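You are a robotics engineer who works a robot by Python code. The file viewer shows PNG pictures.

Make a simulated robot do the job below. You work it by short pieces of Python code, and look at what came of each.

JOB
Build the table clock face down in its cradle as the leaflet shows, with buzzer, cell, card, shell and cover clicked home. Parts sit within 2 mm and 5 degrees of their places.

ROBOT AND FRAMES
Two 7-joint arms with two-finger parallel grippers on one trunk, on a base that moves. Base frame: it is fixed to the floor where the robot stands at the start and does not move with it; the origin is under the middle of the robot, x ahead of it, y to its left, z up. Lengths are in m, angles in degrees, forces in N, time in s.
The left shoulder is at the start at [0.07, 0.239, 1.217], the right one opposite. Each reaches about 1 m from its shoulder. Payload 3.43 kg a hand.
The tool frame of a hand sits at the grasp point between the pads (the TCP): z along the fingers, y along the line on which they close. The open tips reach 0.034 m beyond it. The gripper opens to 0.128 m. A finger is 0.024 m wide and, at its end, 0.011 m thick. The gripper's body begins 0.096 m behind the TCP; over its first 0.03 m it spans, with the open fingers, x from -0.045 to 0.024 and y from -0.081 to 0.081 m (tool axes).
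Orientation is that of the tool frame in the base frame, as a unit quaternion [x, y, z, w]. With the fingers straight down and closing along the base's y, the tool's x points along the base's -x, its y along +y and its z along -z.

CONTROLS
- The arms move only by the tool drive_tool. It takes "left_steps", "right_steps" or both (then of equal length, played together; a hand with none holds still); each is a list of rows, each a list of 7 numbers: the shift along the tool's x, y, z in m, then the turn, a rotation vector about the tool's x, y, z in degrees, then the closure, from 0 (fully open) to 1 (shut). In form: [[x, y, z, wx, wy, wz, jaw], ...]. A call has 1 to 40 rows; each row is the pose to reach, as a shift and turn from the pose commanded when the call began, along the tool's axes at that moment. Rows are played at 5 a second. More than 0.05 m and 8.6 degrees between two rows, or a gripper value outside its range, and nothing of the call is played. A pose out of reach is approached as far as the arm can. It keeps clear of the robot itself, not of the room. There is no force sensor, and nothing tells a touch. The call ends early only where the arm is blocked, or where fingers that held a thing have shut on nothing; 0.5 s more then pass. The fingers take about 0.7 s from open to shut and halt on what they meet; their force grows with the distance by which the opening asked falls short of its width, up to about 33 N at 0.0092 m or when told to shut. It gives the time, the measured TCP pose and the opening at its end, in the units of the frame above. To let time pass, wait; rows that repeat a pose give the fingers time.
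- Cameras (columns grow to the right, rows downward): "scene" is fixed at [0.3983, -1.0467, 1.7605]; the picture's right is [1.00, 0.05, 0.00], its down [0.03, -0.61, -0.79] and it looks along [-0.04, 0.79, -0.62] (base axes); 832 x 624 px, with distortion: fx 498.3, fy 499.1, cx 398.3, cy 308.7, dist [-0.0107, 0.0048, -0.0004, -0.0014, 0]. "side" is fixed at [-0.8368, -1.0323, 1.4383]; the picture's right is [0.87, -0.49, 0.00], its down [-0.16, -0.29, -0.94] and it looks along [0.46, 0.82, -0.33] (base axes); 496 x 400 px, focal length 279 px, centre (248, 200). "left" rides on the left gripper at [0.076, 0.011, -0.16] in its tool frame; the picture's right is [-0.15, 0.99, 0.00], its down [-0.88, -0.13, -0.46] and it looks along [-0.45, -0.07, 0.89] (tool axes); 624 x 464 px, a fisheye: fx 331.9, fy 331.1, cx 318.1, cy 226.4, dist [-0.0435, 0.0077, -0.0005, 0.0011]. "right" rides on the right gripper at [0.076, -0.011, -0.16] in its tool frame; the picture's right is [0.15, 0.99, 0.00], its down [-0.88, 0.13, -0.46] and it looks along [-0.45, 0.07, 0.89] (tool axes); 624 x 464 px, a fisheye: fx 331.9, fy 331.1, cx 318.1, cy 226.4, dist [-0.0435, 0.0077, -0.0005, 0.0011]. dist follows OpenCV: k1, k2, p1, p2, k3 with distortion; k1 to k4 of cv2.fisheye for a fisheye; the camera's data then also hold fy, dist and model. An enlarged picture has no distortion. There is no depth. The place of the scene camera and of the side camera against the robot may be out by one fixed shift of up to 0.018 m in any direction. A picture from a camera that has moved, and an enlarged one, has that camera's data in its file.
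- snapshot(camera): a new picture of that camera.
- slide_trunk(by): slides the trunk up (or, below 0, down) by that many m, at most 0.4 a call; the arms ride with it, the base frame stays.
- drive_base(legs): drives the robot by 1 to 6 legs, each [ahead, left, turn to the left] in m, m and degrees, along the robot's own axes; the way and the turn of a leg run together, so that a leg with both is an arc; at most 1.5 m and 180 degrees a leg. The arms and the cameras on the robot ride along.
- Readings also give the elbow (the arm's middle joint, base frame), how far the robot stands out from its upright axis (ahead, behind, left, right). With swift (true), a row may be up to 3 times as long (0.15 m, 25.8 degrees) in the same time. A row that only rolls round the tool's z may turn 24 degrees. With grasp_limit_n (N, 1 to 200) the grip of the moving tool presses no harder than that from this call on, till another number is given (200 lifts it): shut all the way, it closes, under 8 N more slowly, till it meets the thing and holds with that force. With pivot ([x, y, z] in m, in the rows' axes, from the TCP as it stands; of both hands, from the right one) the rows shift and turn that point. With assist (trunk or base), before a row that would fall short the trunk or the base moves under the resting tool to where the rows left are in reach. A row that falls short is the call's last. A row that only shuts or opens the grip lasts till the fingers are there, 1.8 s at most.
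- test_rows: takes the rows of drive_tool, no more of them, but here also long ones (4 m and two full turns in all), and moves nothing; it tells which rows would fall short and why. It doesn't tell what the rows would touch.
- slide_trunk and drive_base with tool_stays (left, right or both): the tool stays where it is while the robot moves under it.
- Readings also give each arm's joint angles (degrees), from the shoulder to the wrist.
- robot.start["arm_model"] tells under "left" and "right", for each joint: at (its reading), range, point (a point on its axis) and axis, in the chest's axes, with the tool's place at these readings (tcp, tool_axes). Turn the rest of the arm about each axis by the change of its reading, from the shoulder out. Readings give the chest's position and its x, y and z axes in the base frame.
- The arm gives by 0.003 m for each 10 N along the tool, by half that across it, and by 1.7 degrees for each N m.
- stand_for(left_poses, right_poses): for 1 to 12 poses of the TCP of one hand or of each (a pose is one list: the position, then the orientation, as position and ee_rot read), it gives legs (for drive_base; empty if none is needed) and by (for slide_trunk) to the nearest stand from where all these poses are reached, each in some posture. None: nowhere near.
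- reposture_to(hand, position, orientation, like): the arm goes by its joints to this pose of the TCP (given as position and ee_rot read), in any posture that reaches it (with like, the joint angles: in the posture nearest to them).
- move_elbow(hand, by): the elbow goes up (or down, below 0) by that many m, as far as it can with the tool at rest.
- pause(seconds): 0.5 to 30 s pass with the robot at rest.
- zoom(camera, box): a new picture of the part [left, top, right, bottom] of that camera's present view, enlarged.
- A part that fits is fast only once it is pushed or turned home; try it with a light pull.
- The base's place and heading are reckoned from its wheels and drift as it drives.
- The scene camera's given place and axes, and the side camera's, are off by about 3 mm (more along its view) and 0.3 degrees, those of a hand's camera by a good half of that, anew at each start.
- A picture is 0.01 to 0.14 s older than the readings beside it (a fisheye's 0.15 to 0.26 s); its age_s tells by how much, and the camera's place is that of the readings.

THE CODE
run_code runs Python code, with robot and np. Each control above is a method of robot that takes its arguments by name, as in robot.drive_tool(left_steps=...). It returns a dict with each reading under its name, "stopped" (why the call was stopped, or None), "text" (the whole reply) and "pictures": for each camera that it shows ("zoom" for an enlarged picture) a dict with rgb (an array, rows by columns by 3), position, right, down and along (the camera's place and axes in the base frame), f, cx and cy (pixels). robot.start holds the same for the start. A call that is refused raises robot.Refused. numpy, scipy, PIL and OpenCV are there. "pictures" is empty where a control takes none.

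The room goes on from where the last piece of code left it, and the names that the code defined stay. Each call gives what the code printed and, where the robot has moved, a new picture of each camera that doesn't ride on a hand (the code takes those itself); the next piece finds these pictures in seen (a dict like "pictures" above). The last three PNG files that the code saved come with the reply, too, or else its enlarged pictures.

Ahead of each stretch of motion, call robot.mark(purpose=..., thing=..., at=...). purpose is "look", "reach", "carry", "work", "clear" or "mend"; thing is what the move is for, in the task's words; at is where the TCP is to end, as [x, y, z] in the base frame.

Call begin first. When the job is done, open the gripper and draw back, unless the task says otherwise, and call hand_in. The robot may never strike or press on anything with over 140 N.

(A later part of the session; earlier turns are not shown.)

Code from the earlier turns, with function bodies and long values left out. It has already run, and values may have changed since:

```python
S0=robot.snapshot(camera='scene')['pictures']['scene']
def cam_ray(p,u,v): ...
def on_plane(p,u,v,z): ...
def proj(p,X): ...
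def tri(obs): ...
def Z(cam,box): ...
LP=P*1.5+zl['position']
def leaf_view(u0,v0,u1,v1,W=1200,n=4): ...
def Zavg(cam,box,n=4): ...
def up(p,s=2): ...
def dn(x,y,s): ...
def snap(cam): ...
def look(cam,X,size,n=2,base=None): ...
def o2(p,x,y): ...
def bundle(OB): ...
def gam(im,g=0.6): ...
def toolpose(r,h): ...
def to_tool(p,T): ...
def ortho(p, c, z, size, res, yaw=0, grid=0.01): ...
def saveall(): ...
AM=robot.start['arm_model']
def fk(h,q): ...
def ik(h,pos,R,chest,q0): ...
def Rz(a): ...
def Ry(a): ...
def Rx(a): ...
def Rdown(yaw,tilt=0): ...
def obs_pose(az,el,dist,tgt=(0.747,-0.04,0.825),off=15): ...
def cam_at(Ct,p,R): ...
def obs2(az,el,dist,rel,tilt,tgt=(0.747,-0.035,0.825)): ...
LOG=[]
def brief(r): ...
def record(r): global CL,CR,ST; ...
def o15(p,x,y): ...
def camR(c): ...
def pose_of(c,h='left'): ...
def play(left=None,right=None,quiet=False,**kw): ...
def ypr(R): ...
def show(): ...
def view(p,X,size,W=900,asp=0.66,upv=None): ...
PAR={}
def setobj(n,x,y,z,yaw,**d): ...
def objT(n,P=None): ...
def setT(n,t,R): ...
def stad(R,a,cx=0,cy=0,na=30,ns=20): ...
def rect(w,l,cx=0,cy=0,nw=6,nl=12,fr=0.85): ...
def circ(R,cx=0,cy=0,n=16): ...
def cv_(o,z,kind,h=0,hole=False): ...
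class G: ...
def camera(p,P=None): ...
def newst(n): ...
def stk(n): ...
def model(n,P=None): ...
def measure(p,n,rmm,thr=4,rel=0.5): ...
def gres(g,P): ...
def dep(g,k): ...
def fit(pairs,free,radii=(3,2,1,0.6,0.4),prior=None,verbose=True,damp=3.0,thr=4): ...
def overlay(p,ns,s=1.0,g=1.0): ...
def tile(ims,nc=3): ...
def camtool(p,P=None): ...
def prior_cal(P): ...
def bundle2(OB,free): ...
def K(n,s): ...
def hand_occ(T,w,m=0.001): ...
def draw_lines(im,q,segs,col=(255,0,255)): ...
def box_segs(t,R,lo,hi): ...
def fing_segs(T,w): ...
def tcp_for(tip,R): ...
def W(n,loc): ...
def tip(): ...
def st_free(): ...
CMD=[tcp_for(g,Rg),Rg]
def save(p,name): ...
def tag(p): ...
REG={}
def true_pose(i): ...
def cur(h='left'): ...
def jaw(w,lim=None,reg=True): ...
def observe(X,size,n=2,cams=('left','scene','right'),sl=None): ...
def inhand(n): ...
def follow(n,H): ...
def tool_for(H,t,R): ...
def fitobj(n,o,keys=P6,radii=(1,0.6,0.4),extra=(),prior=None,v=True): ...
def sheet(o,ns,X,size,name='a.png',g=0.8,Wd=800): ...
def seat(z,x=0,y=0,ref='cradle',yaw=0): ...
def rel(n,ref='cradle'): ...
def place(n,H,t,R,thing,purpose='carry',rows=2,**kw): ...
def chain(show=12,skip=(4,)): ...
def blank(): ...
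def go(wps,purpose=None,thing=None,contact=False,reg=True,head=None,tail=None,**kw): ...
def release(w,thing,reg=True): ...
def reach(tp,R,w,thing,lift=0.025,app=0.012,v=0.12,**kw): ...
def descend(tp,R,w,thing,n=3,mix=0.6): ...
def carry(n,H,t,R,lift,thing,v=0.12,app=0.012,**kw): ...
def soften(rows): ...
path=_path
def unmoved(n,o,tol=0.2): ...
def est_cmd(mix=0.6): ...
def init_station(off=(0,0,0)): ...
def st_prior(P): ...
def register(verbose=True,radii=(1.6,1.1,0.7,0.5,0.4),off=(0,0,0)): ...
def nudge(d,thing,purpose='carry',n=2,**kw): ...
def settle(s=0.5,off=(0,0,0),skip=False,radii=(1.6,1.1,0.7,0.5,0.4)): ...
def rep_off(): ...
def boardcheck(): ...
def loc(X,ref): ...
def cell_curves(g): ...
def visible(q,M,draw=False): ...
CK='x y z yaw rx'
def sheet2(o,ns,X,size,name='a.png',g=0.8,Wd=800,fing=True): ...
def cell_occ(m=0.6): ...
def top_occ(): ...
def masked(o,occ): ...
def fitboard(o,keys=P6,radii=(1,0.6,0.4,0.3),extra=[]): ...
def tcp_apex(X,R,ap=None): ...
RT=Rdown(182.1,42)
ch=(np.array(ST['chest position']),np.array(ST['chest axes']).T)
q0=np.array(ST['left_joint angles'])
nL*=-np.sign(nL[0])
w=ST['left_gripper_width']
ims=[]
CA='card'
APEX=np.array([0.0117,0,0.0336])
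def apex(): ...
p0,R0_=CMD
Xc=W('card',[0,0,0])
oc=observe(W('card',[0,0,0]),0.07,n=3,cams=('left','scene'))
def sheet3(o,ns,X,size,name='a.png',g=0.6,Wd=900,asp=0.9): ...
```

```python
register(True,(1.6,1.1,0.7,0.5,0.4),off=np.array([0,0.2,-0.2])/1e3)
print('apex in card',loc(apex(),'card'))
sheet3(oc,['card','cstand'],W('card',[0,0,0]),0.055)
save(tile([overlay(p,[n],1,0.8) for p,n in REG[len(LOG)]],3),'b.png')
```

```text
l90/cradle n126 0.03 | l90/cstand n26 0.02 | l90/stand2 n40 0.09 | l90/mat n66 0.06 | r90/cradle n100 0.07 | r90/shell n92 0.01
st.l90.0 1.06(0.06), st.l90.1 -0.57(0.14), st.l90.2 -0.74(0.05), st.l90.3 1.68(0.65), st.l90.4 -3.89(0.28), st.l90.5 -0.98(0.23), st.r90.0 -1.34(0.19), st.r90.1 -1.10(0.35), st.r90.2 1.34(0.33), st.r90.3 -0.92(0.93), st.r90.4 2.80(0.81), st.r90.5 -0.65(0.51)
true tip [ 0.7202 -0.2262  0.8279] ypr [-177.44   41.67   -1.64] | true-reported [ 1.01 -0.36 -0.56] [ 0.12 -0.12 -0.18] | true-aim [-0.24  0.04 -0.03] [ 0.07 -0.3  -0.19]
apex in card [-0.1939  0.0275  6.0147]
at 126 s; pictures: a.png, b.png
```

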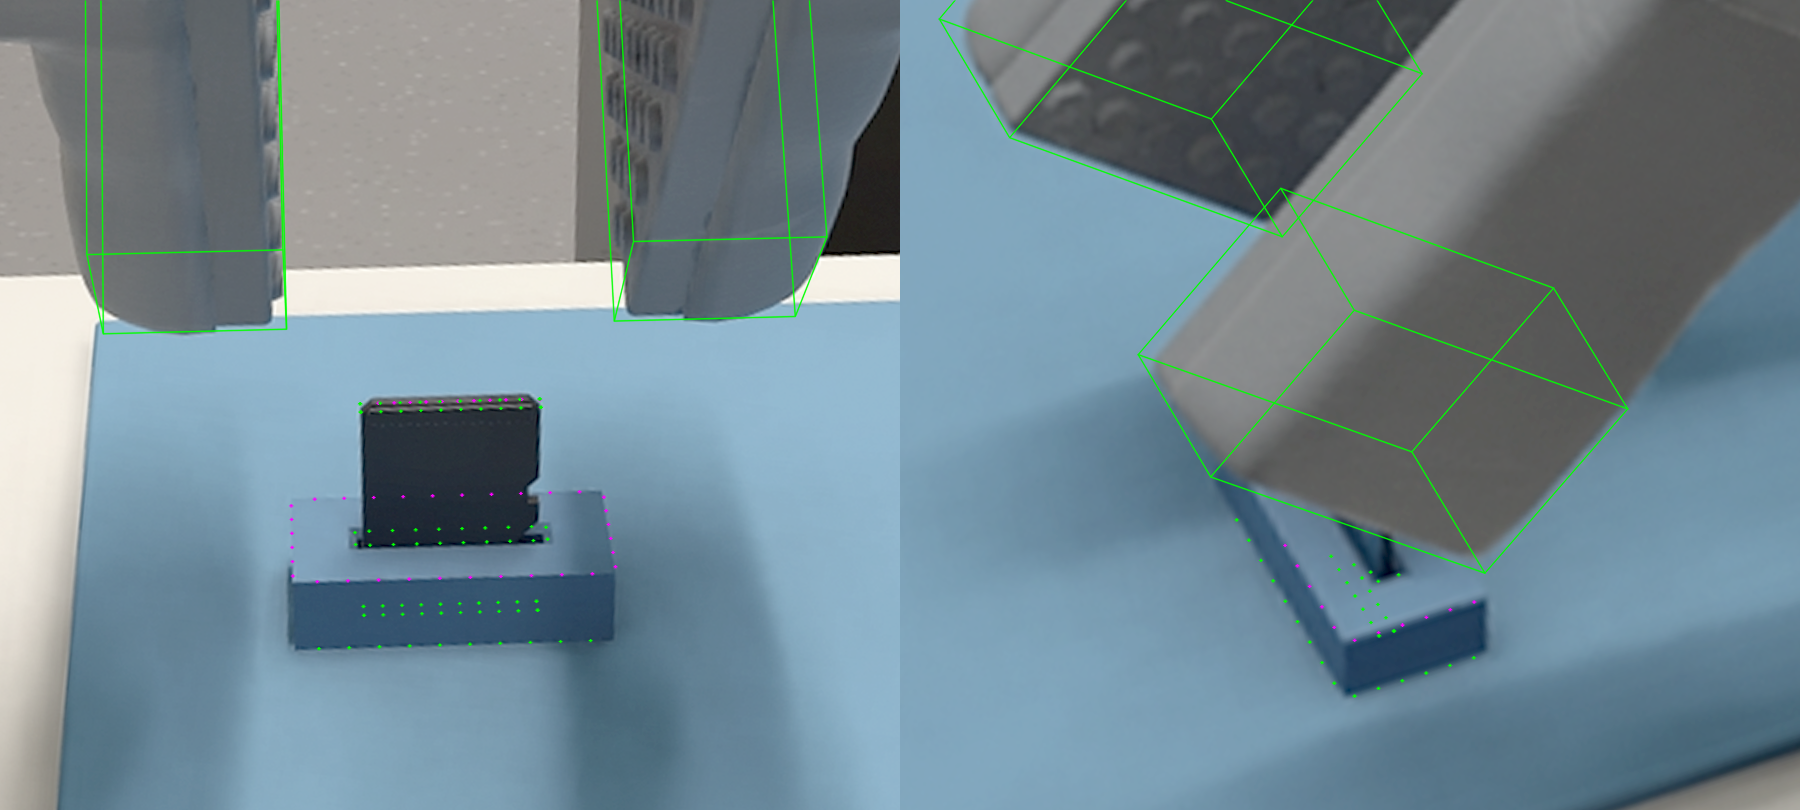

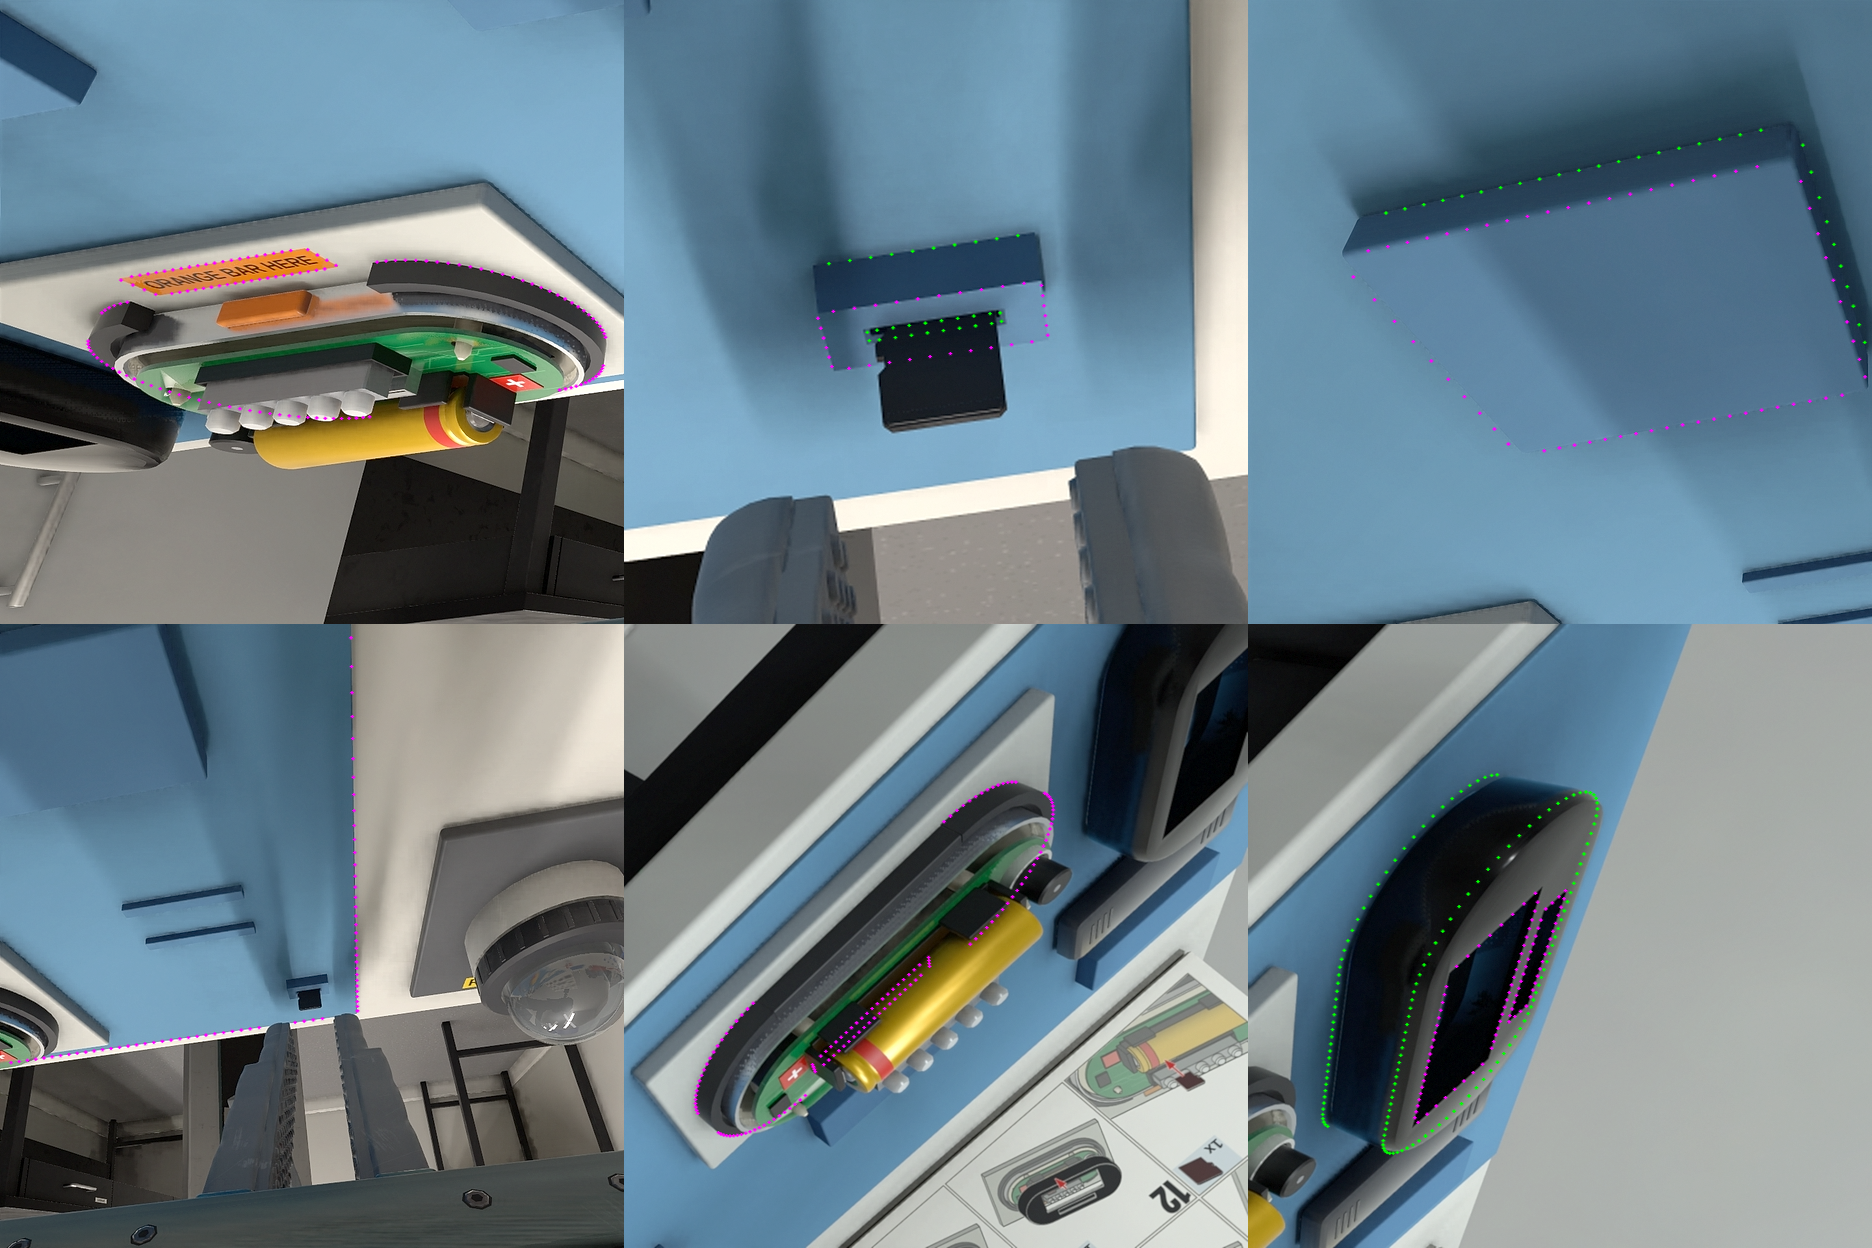

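```python
PAR['card.z']=814.8; PAR['card.x']=729.4
est_cmd(0.0); CMD[0]=CMD[0]+np.array([0.0001,0,0])
go([(tcp_apex(W('card',[0,0,-3.4]),RT),RT,None)],'reach',CA,contact=True,n=3,reg=False)
settle()
print('apex in card',loc(apex(),'card'))
oc=observe(W('card',[0,0,-3]),0.07,n=3,cams=('left','scene'))
sheet3(oc,['card','cstand'],W('card',[0,0,-3]),0.055); save(np.zeros((8,8,3),np.uint8),'b.png')
```

```text
t 127.4 rows 3 w 0.0198 j [66.5, 25.3, -75.6, 67.5, -72.4, 101.4, 69.4]
t 127.9 w 0.0198
true tip [ 0.7199 -0.226   0.8188] ypr [-177.42   41.66   -1.65] | true-reported [1.17 0.55 0.56] [ 0.08 -0.11 -0.12] | true-aim [-0.51  0.26 -0.14] [ 0.08 -0.31 -0.17]
apex in card [-0.4617  0.2574 -3.4883]
at 128 s; pictures: scene, side, a.png, b.png
```

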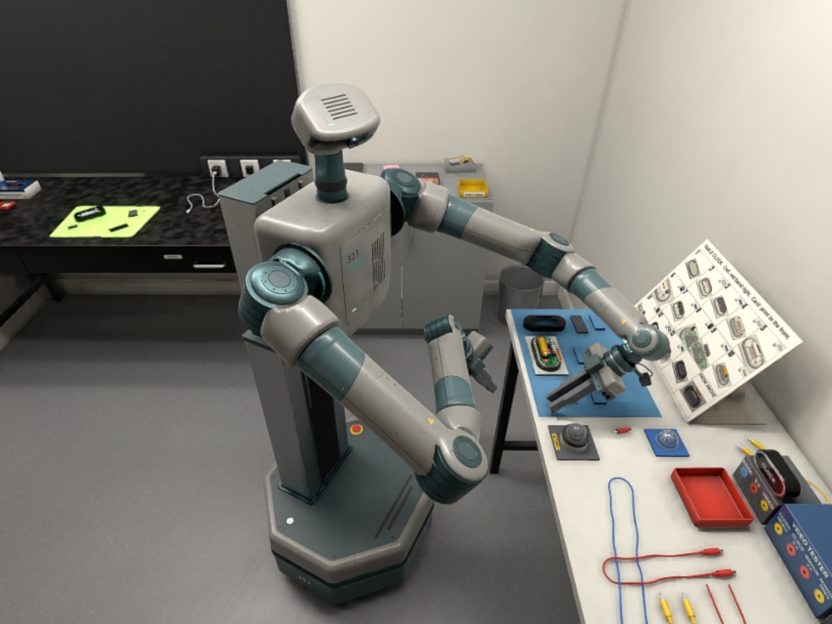

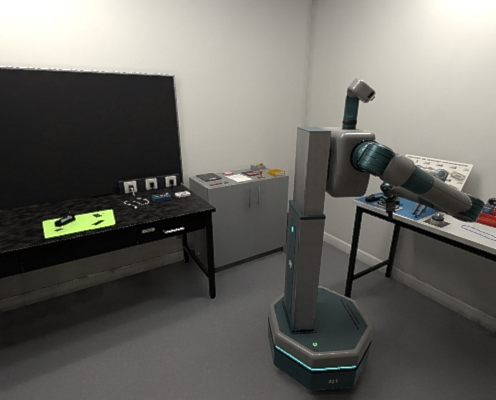

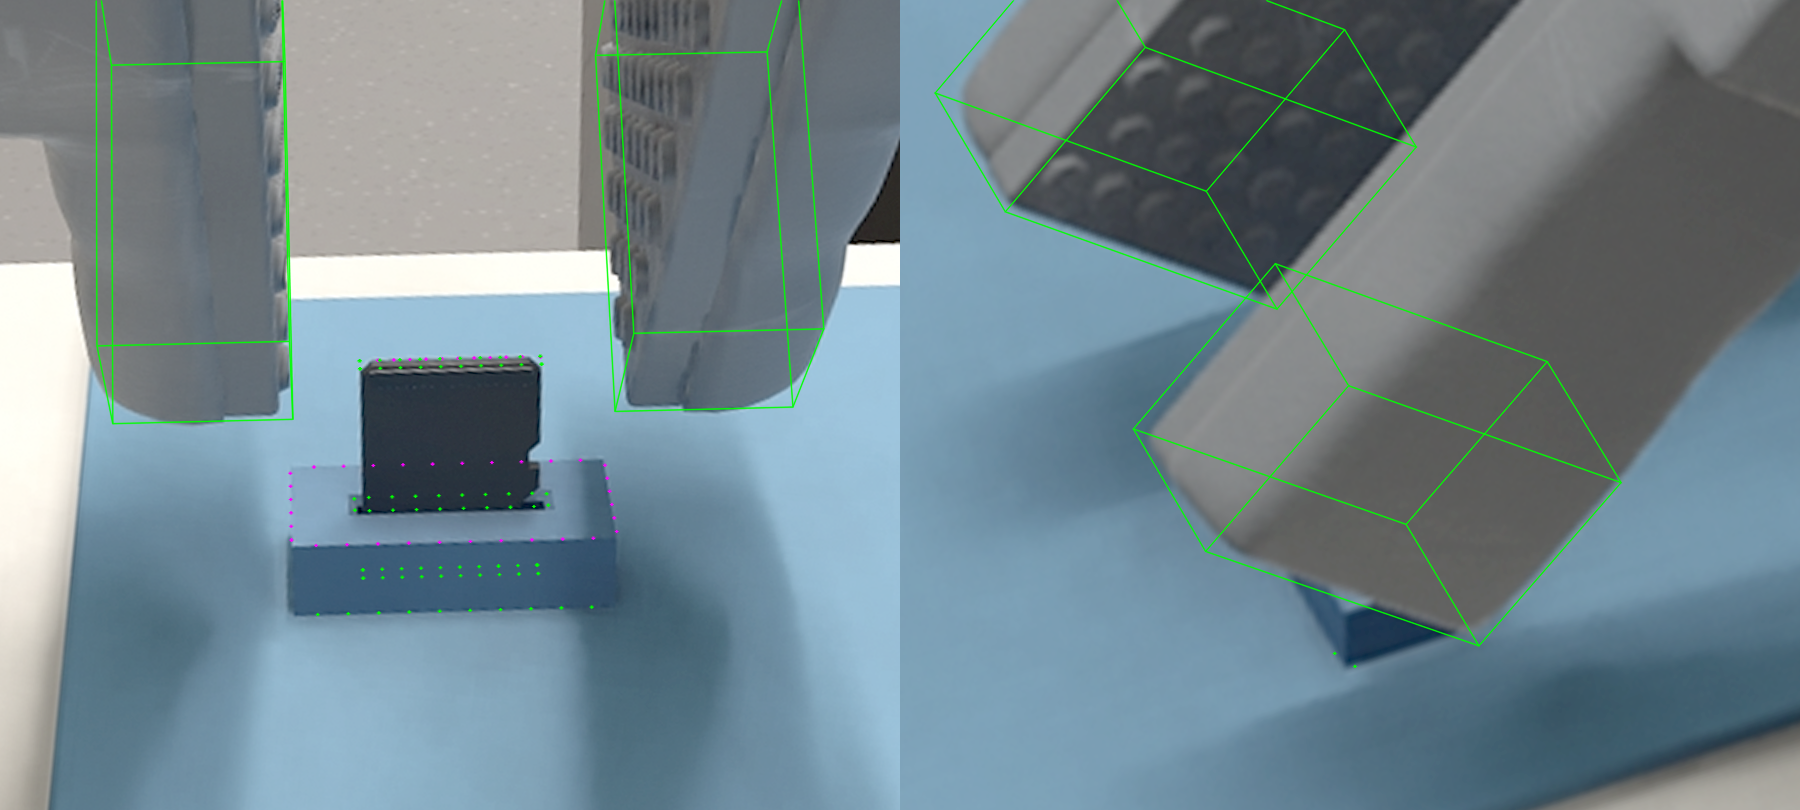

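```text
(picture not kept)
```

```python
oc0=oc
jaw(0,7)
print('apex in card',loc(apex(),'card'))
oc=observe(W('card',[0,0,-5]),0.06,n=3,cams=('left','scene'))
sheet3(oc,['card','cstand'],W('card',[0,0,-5]),0.04)
```

```text
t 128.9 w 0.0099
true tip [ 0.7199 -0.2261  0.8185] ypr [-177.43   41.78   -1.67] | true-reported [ 0.63 -1.16 -1.23] [ 0.05 -0.13 -0.18] | true-aim [-0.58  0.21 -0.38] [ 0.05 -0.2  -0.19]
apex in card [-0.5503  0.2072 -3.7508]
at 129 s; pictures: scene, side, a.png
```

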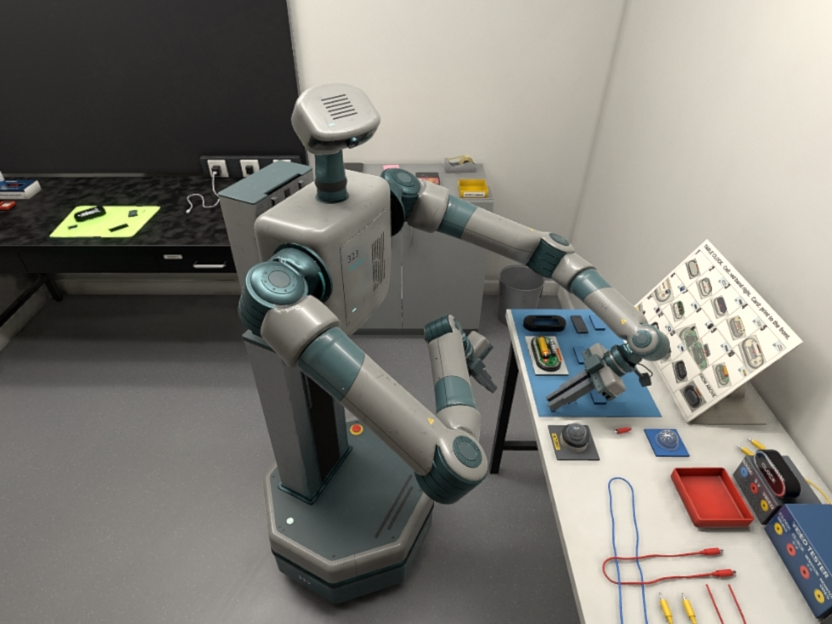

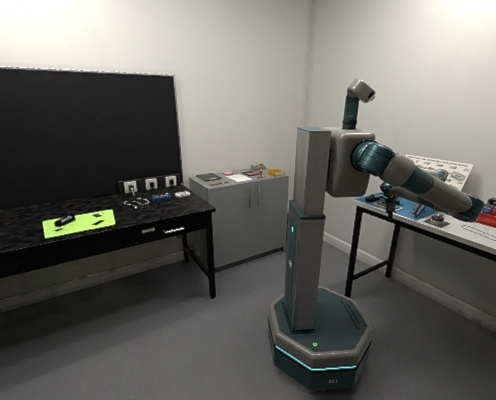

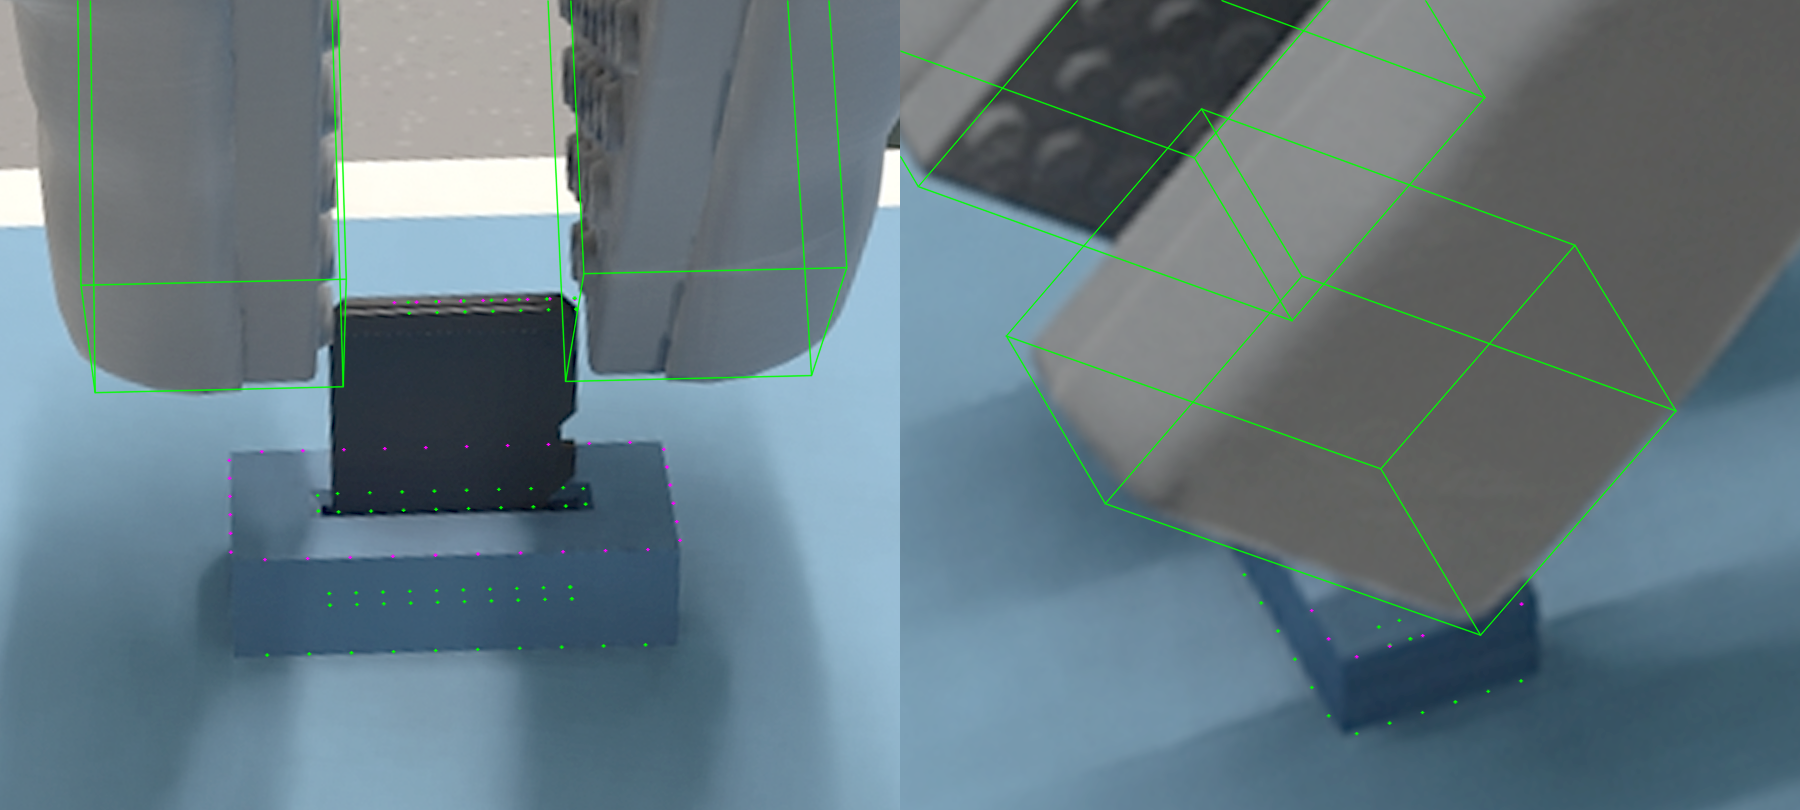

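```python
PAR['card.y']+=0.2
HCa=inhand('card')
nudge([0,0,12],CA,'carry',n=4,reg=False)
register(False,(2.5,1.6,1.1,0.7,0.5,0.4),off=np.array([-0.4,0.2,-0.8])/1e3)
follow('card',HCa)
oc=observe(W('card',[0,0,-7]),0.06,n=3,cams=('left','scene'))
sheet3(oc,['card','cstand'],W('card',[0,0,-9]),0.04)
```

```text
in hand card [ 9.62  0.   30.43] [-179.83   41.8     0.05]
t 130.1 rows 4 w 0.0102 j [67.2, 25.4, -75.3, 67.9, -71.8, 102.1, 70.1]
true tip [ 0.7207 -0.2261  0.8288] ypr [-177.43   41.72   -1.67] | true-reported [ 0.52 -0.54 -0.65] [ 0.09 -0.14 -0.14] | true-aim [ 0.29  0.18 -2.16] [ 0.05 -0.25 -0.19]
at 130 s; pictures: scene, side, a.png
```

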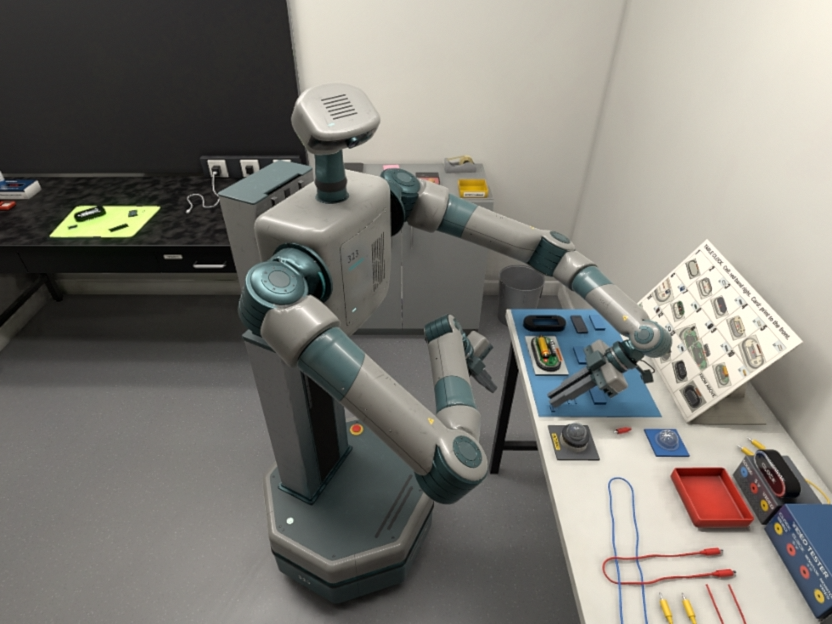

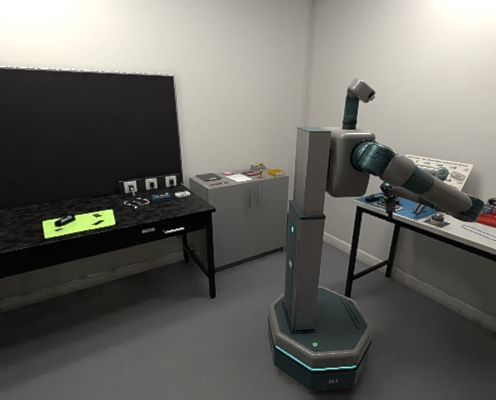

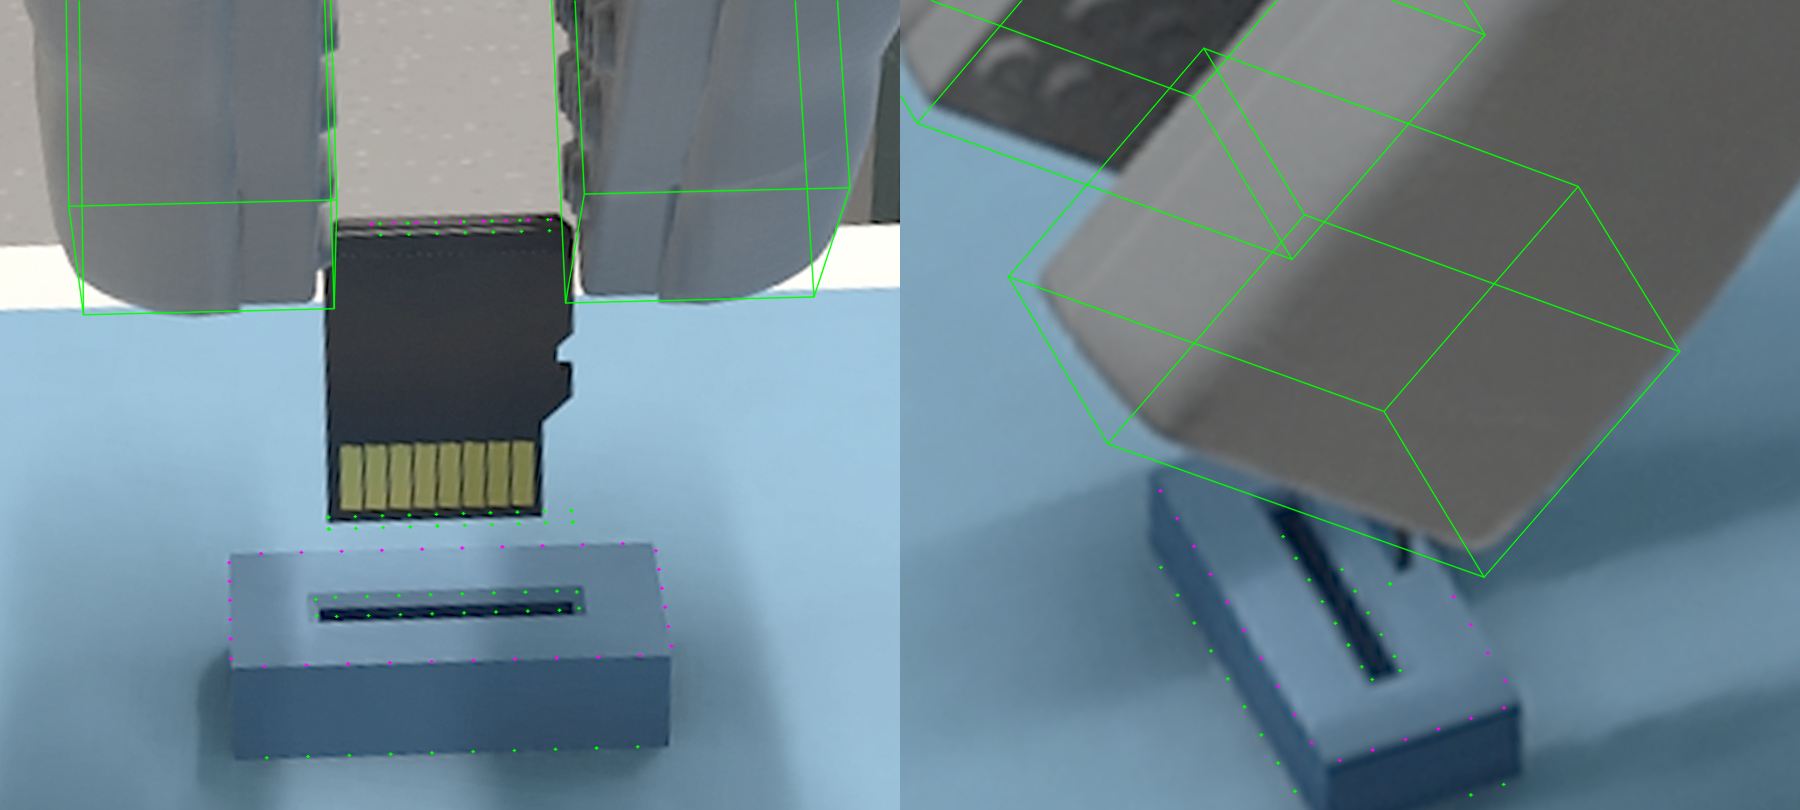

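```python
PAR['card.z']+=0.3; HCa=inhand('card')
t,R=seat(25.3,5.2,-15,ref='board',yaw=0.25); R=Rz(1.6)
p0,R0_=CMD; p1,R1=tool_for(HCa,t,R); zt=p1[2]+0.018
go([([p0[0],p0[1]+0.02,zt],R0_,None),([p1[0],p1[1],zt],R1,None),(p1,R1,None)],'carry',CA,contact=True,v=0.11,blend=0.014,reg=False)
print(ST['trunk travel left (down, up)'])
settle(radii=(2.0,1.6,1.1,0.7,0.5,0.4)); follow('card',HCa)
def card_segs():
    t,R=objT('card'); P=np.array([[-5.5,0],[5.5,0],[5.5,-8.6],[4.2,-9.9],[4.2,-15],[-5.5,-15]]); S=[]
    for i in range(len(P)):
        a=P[i];b=P[(i+1)%len(P)]
        for x in (-0.3,0.45): S.append((t+R@[x,*a]/1e3,t+R@[x,*b]/1e3))
        S.append((t+R@[-0.3,*a]/1e3,t+R@[0.45,*a]/1e3))
    return S
def sock_segs():
    t,R=objT('board')
    return box_segs(t,R,np.array([3.15,-22.15,7.47])/1e3,np.array([7.25,-7.85,7.471])/1e3)+box_segs(t,R,np.array([4.6,-20.72,6.7])/1e3,np.array([5.8,-9.28,6.701])/1e3)
def cardview(size=0.04,zc=12,lines=True):
    X=W('board',[5.2,-15,zc]); oc=observe(X,0.06,n=4); ims=[]
    for ln in (0,1):
        for c,p in oc.items():
            v=view(p,X,size,630,0.95,upv=[0,0,1]); im=gam(v['rgb'],0.6)
            if ln:
                draw_lines(im,v,card_segs(),(255,0,255)); draw_lines(im,v,sock_segs(),(255,0,0)); draw_lines(im,v,fing_segs(cur(),ST['left_gripper_width']),(0,255,0))
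            ims.append(im)
    save(tile(ims,3),'a.png'); return oc
ob=observe(W('board',[0,0,3]),0.14)
fitobj('cell',ob,CK); om=fitboard(ob,'x y z yaw'); rel('card','board')
oc=cardview()
save(tile([overlay(p,[n],1,0.8) for p,n in REG[len(LOG)]],3),'b.png')
```

```text
in hand card [ 9.42  0.   30.21] [-179.83   41.8     0.05]
t 133.3 rows 14 w 0.0102 j [67.4, 46.1, -77.2, 81.0, -68.0, 104.4, 62.9]
[-0.697, 0.243]
t 133.8 w 0.0102
true tip [ 0.7397 -0.0523  0.8502] ypr [-178.08   41.85   -1.21] | true-reported [ 1.25 -0.87 -1.87] [ 0.22 -0.05 -0.11] | true-aim [-0.78  0.1  -1.5 ] [0.04 0.06 0.04]
cell x 735.79(0.06), y -37.33(0.05), z 832.96(0.05), yaw 1.56(0.13), rx -0.03(0.10) | left n64 0.06 scene n51 0.05 right n57 0.09
board x 744.65(0.06), y -37.46(0.06), z 822.88(0.05), yaw 1.53(0.10) | left n43 0.17 scene n41 0.10 right n34 0.05
board in cradle [ 0.21 -0.13 15.04] yaw,ry,rx [-0.59 -0.42  0.11]
card in board [  4.33 -14.68  23.9 ] yaw,ry,rx [ 0.1   0.48 -0.07]
at 134 s; pictures: scene, side, a.png, b.png
```

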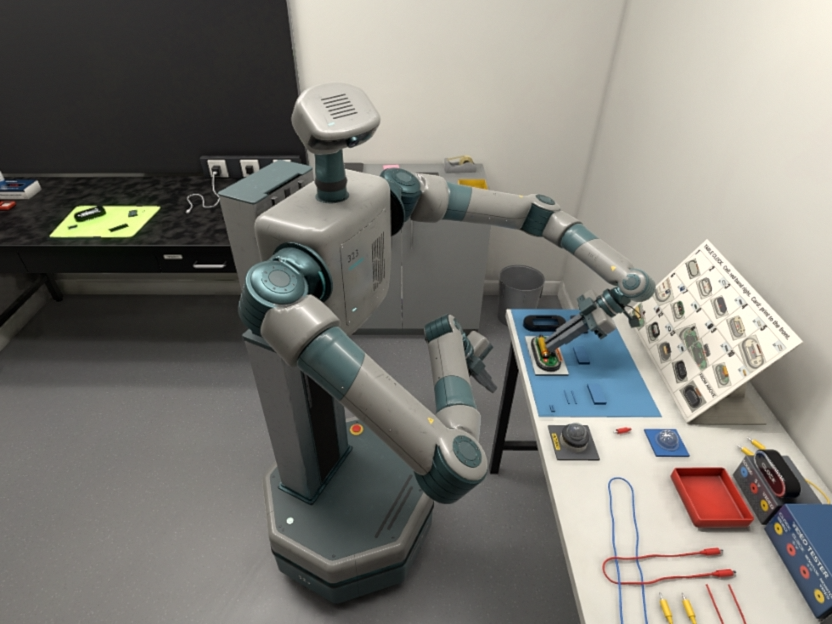

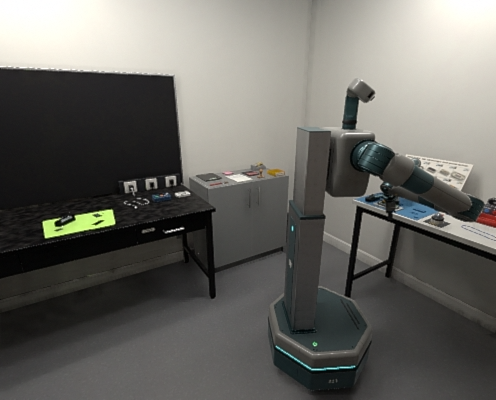

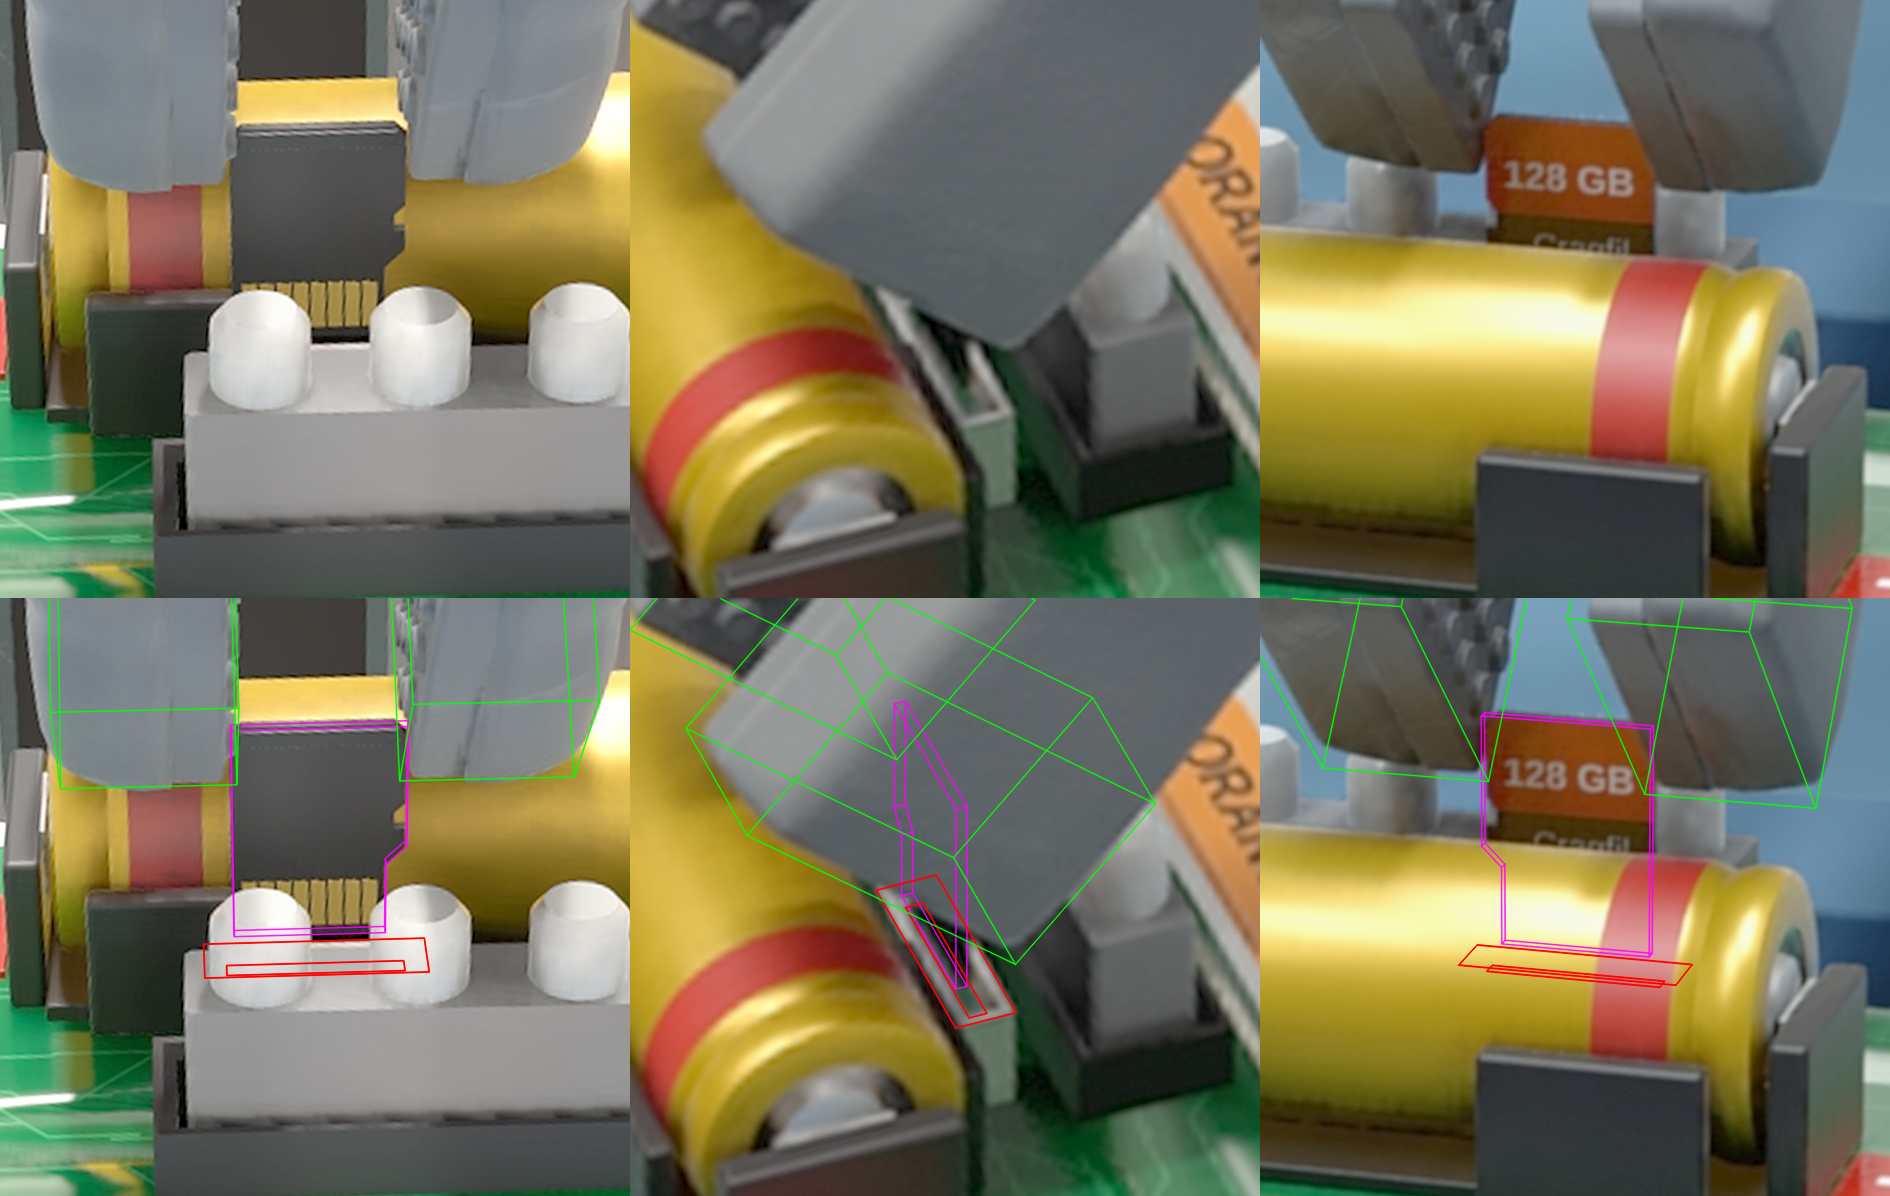

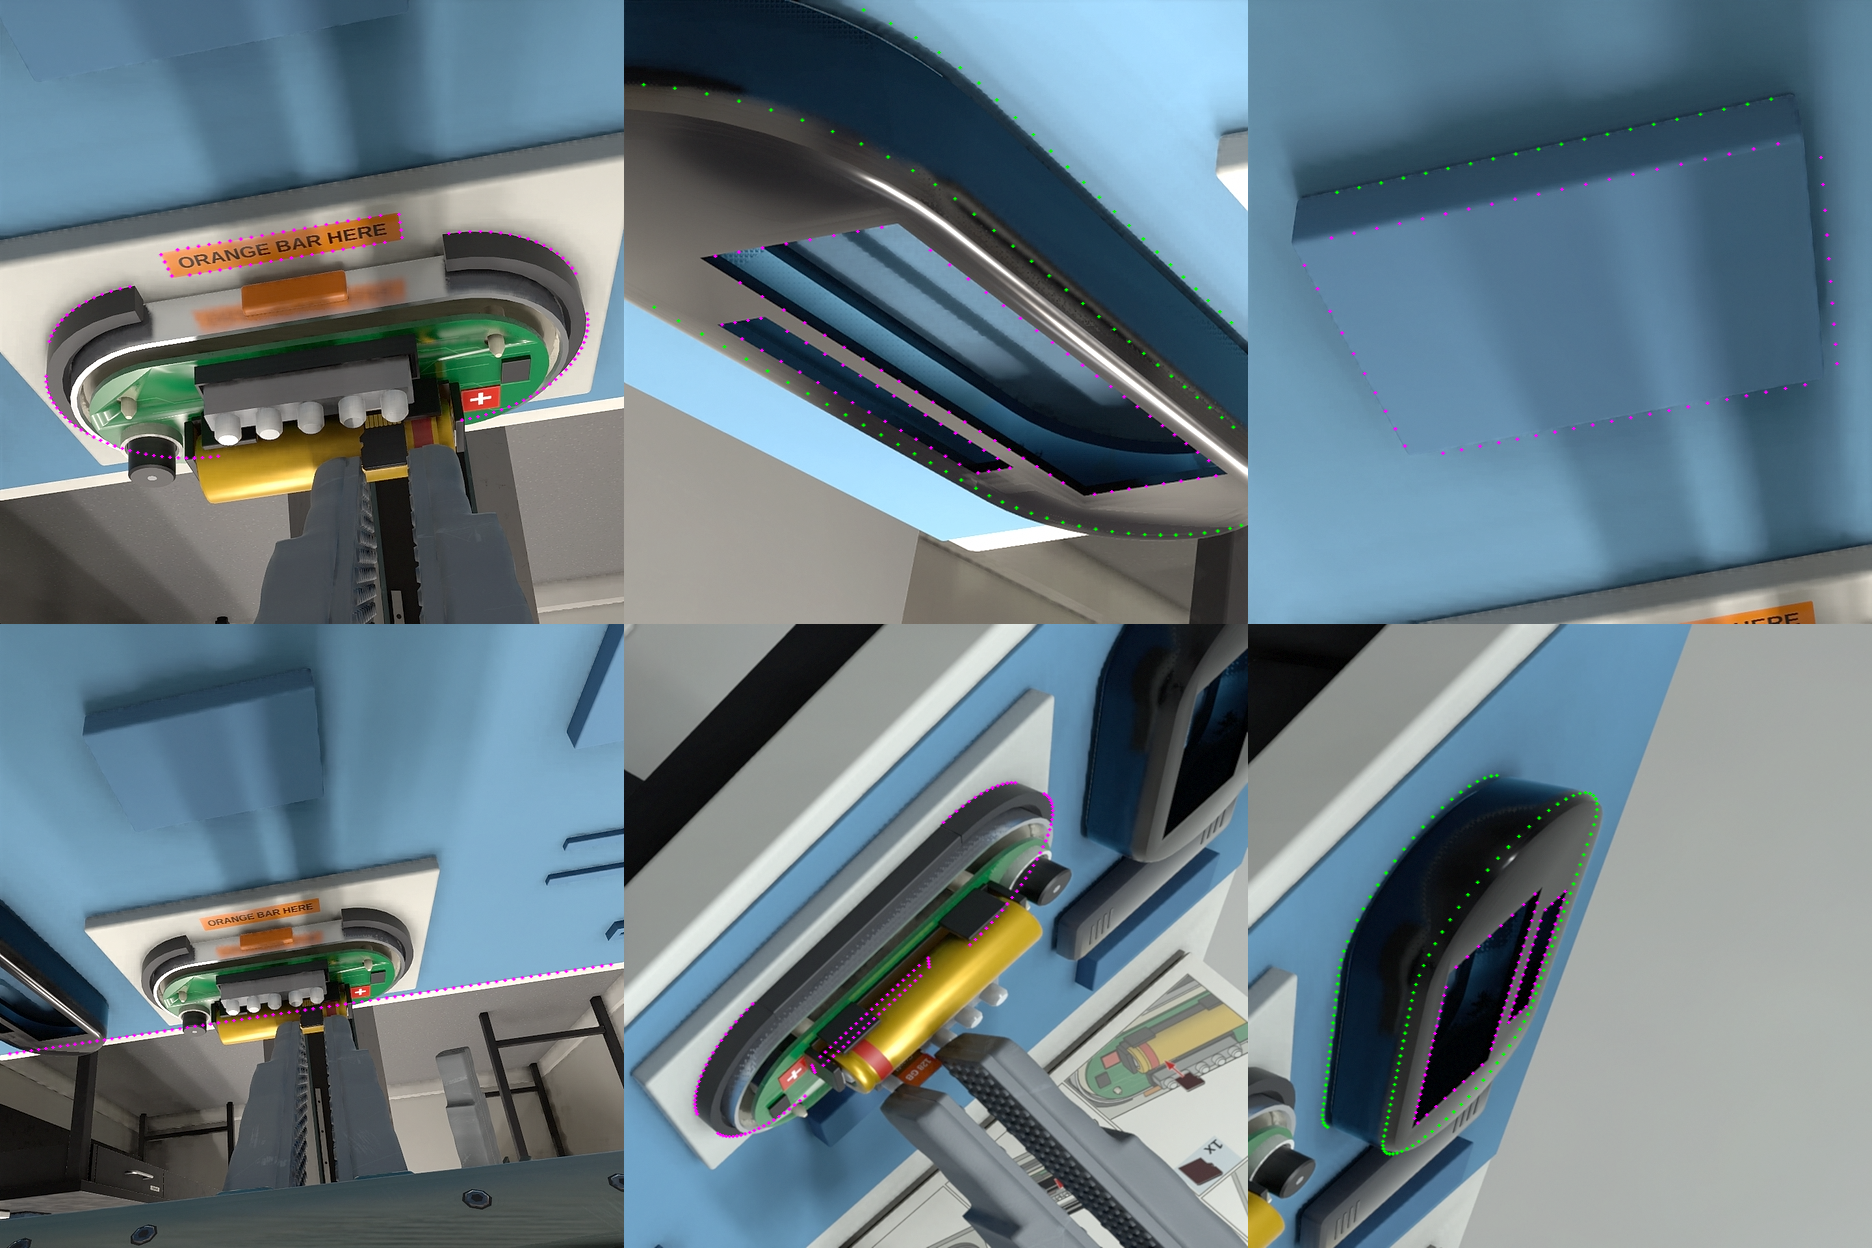

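```python
PAR['board.rx']=0;PAR['board.ry']=0
om=fitboard(ob,'x y z yaw'); rel('card','board')
def slotview(name='a.png'):
    X=W('board',[5.2,-17,9]); p=tag(look('scene',X,0.12,10,S0)); ims=[]
    for ln in (0,1):
        v=view(p,X,0.02,900,0.95,upv=[0,0,1]); im=gam(v['rgb'],0.5)
        if ln: draw_lines(im,v,card_segs(),(255,0,255)); draw_lines(im,v,sock_segs(),(255,0,0)); draw_lines(im,v,fing_segs(cur(),ST['left_gripper_width']),(0,255,0))
        ims.append(im)
    save(tile(ims,2),name)
slotview(); save(np.zeros((8,8,3),np.uint8),'b.png')
```

```text
board x 744.64(0.06), y -37.37(0.05), z 822.86(0.05), yaw 1.41(0.09) | left n44 0.06 scene n39 0.07 right n34 0.13
board in cradle [ 0.2  -0.04 15.02] yaw,ry,rx [-0.71  0.   -0.  ]
card in board [  4.19 -14.8   23.92] yaw,ry,rx [0.23 0.06 0.04]
at 134 s; pictures: a.png, b.png
```

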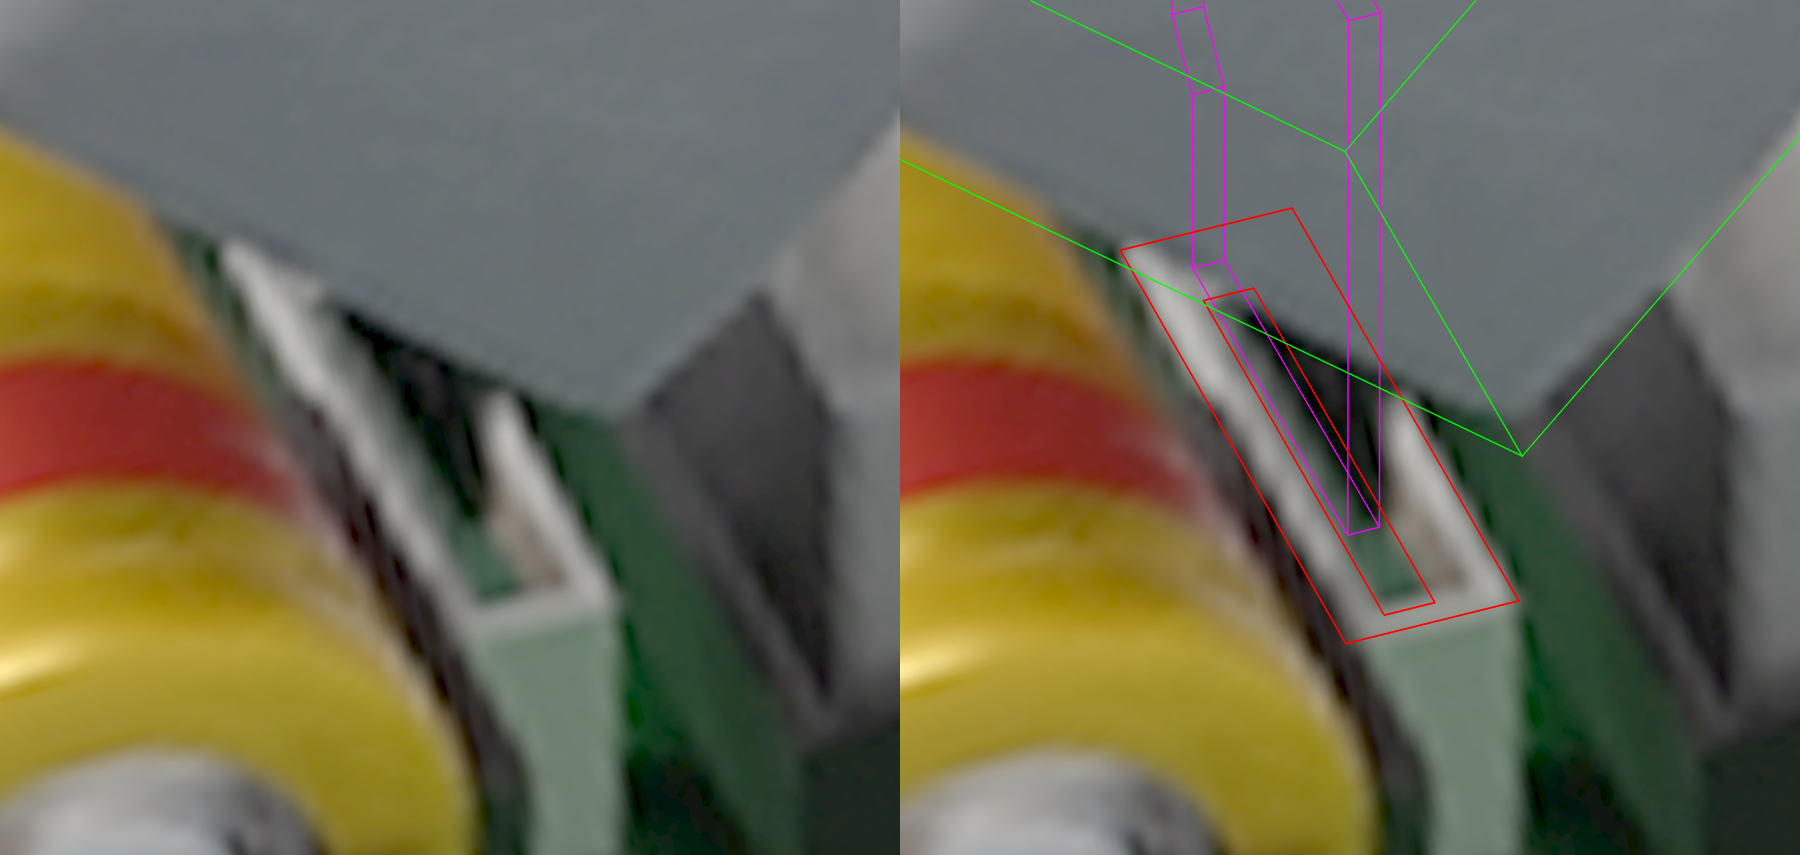

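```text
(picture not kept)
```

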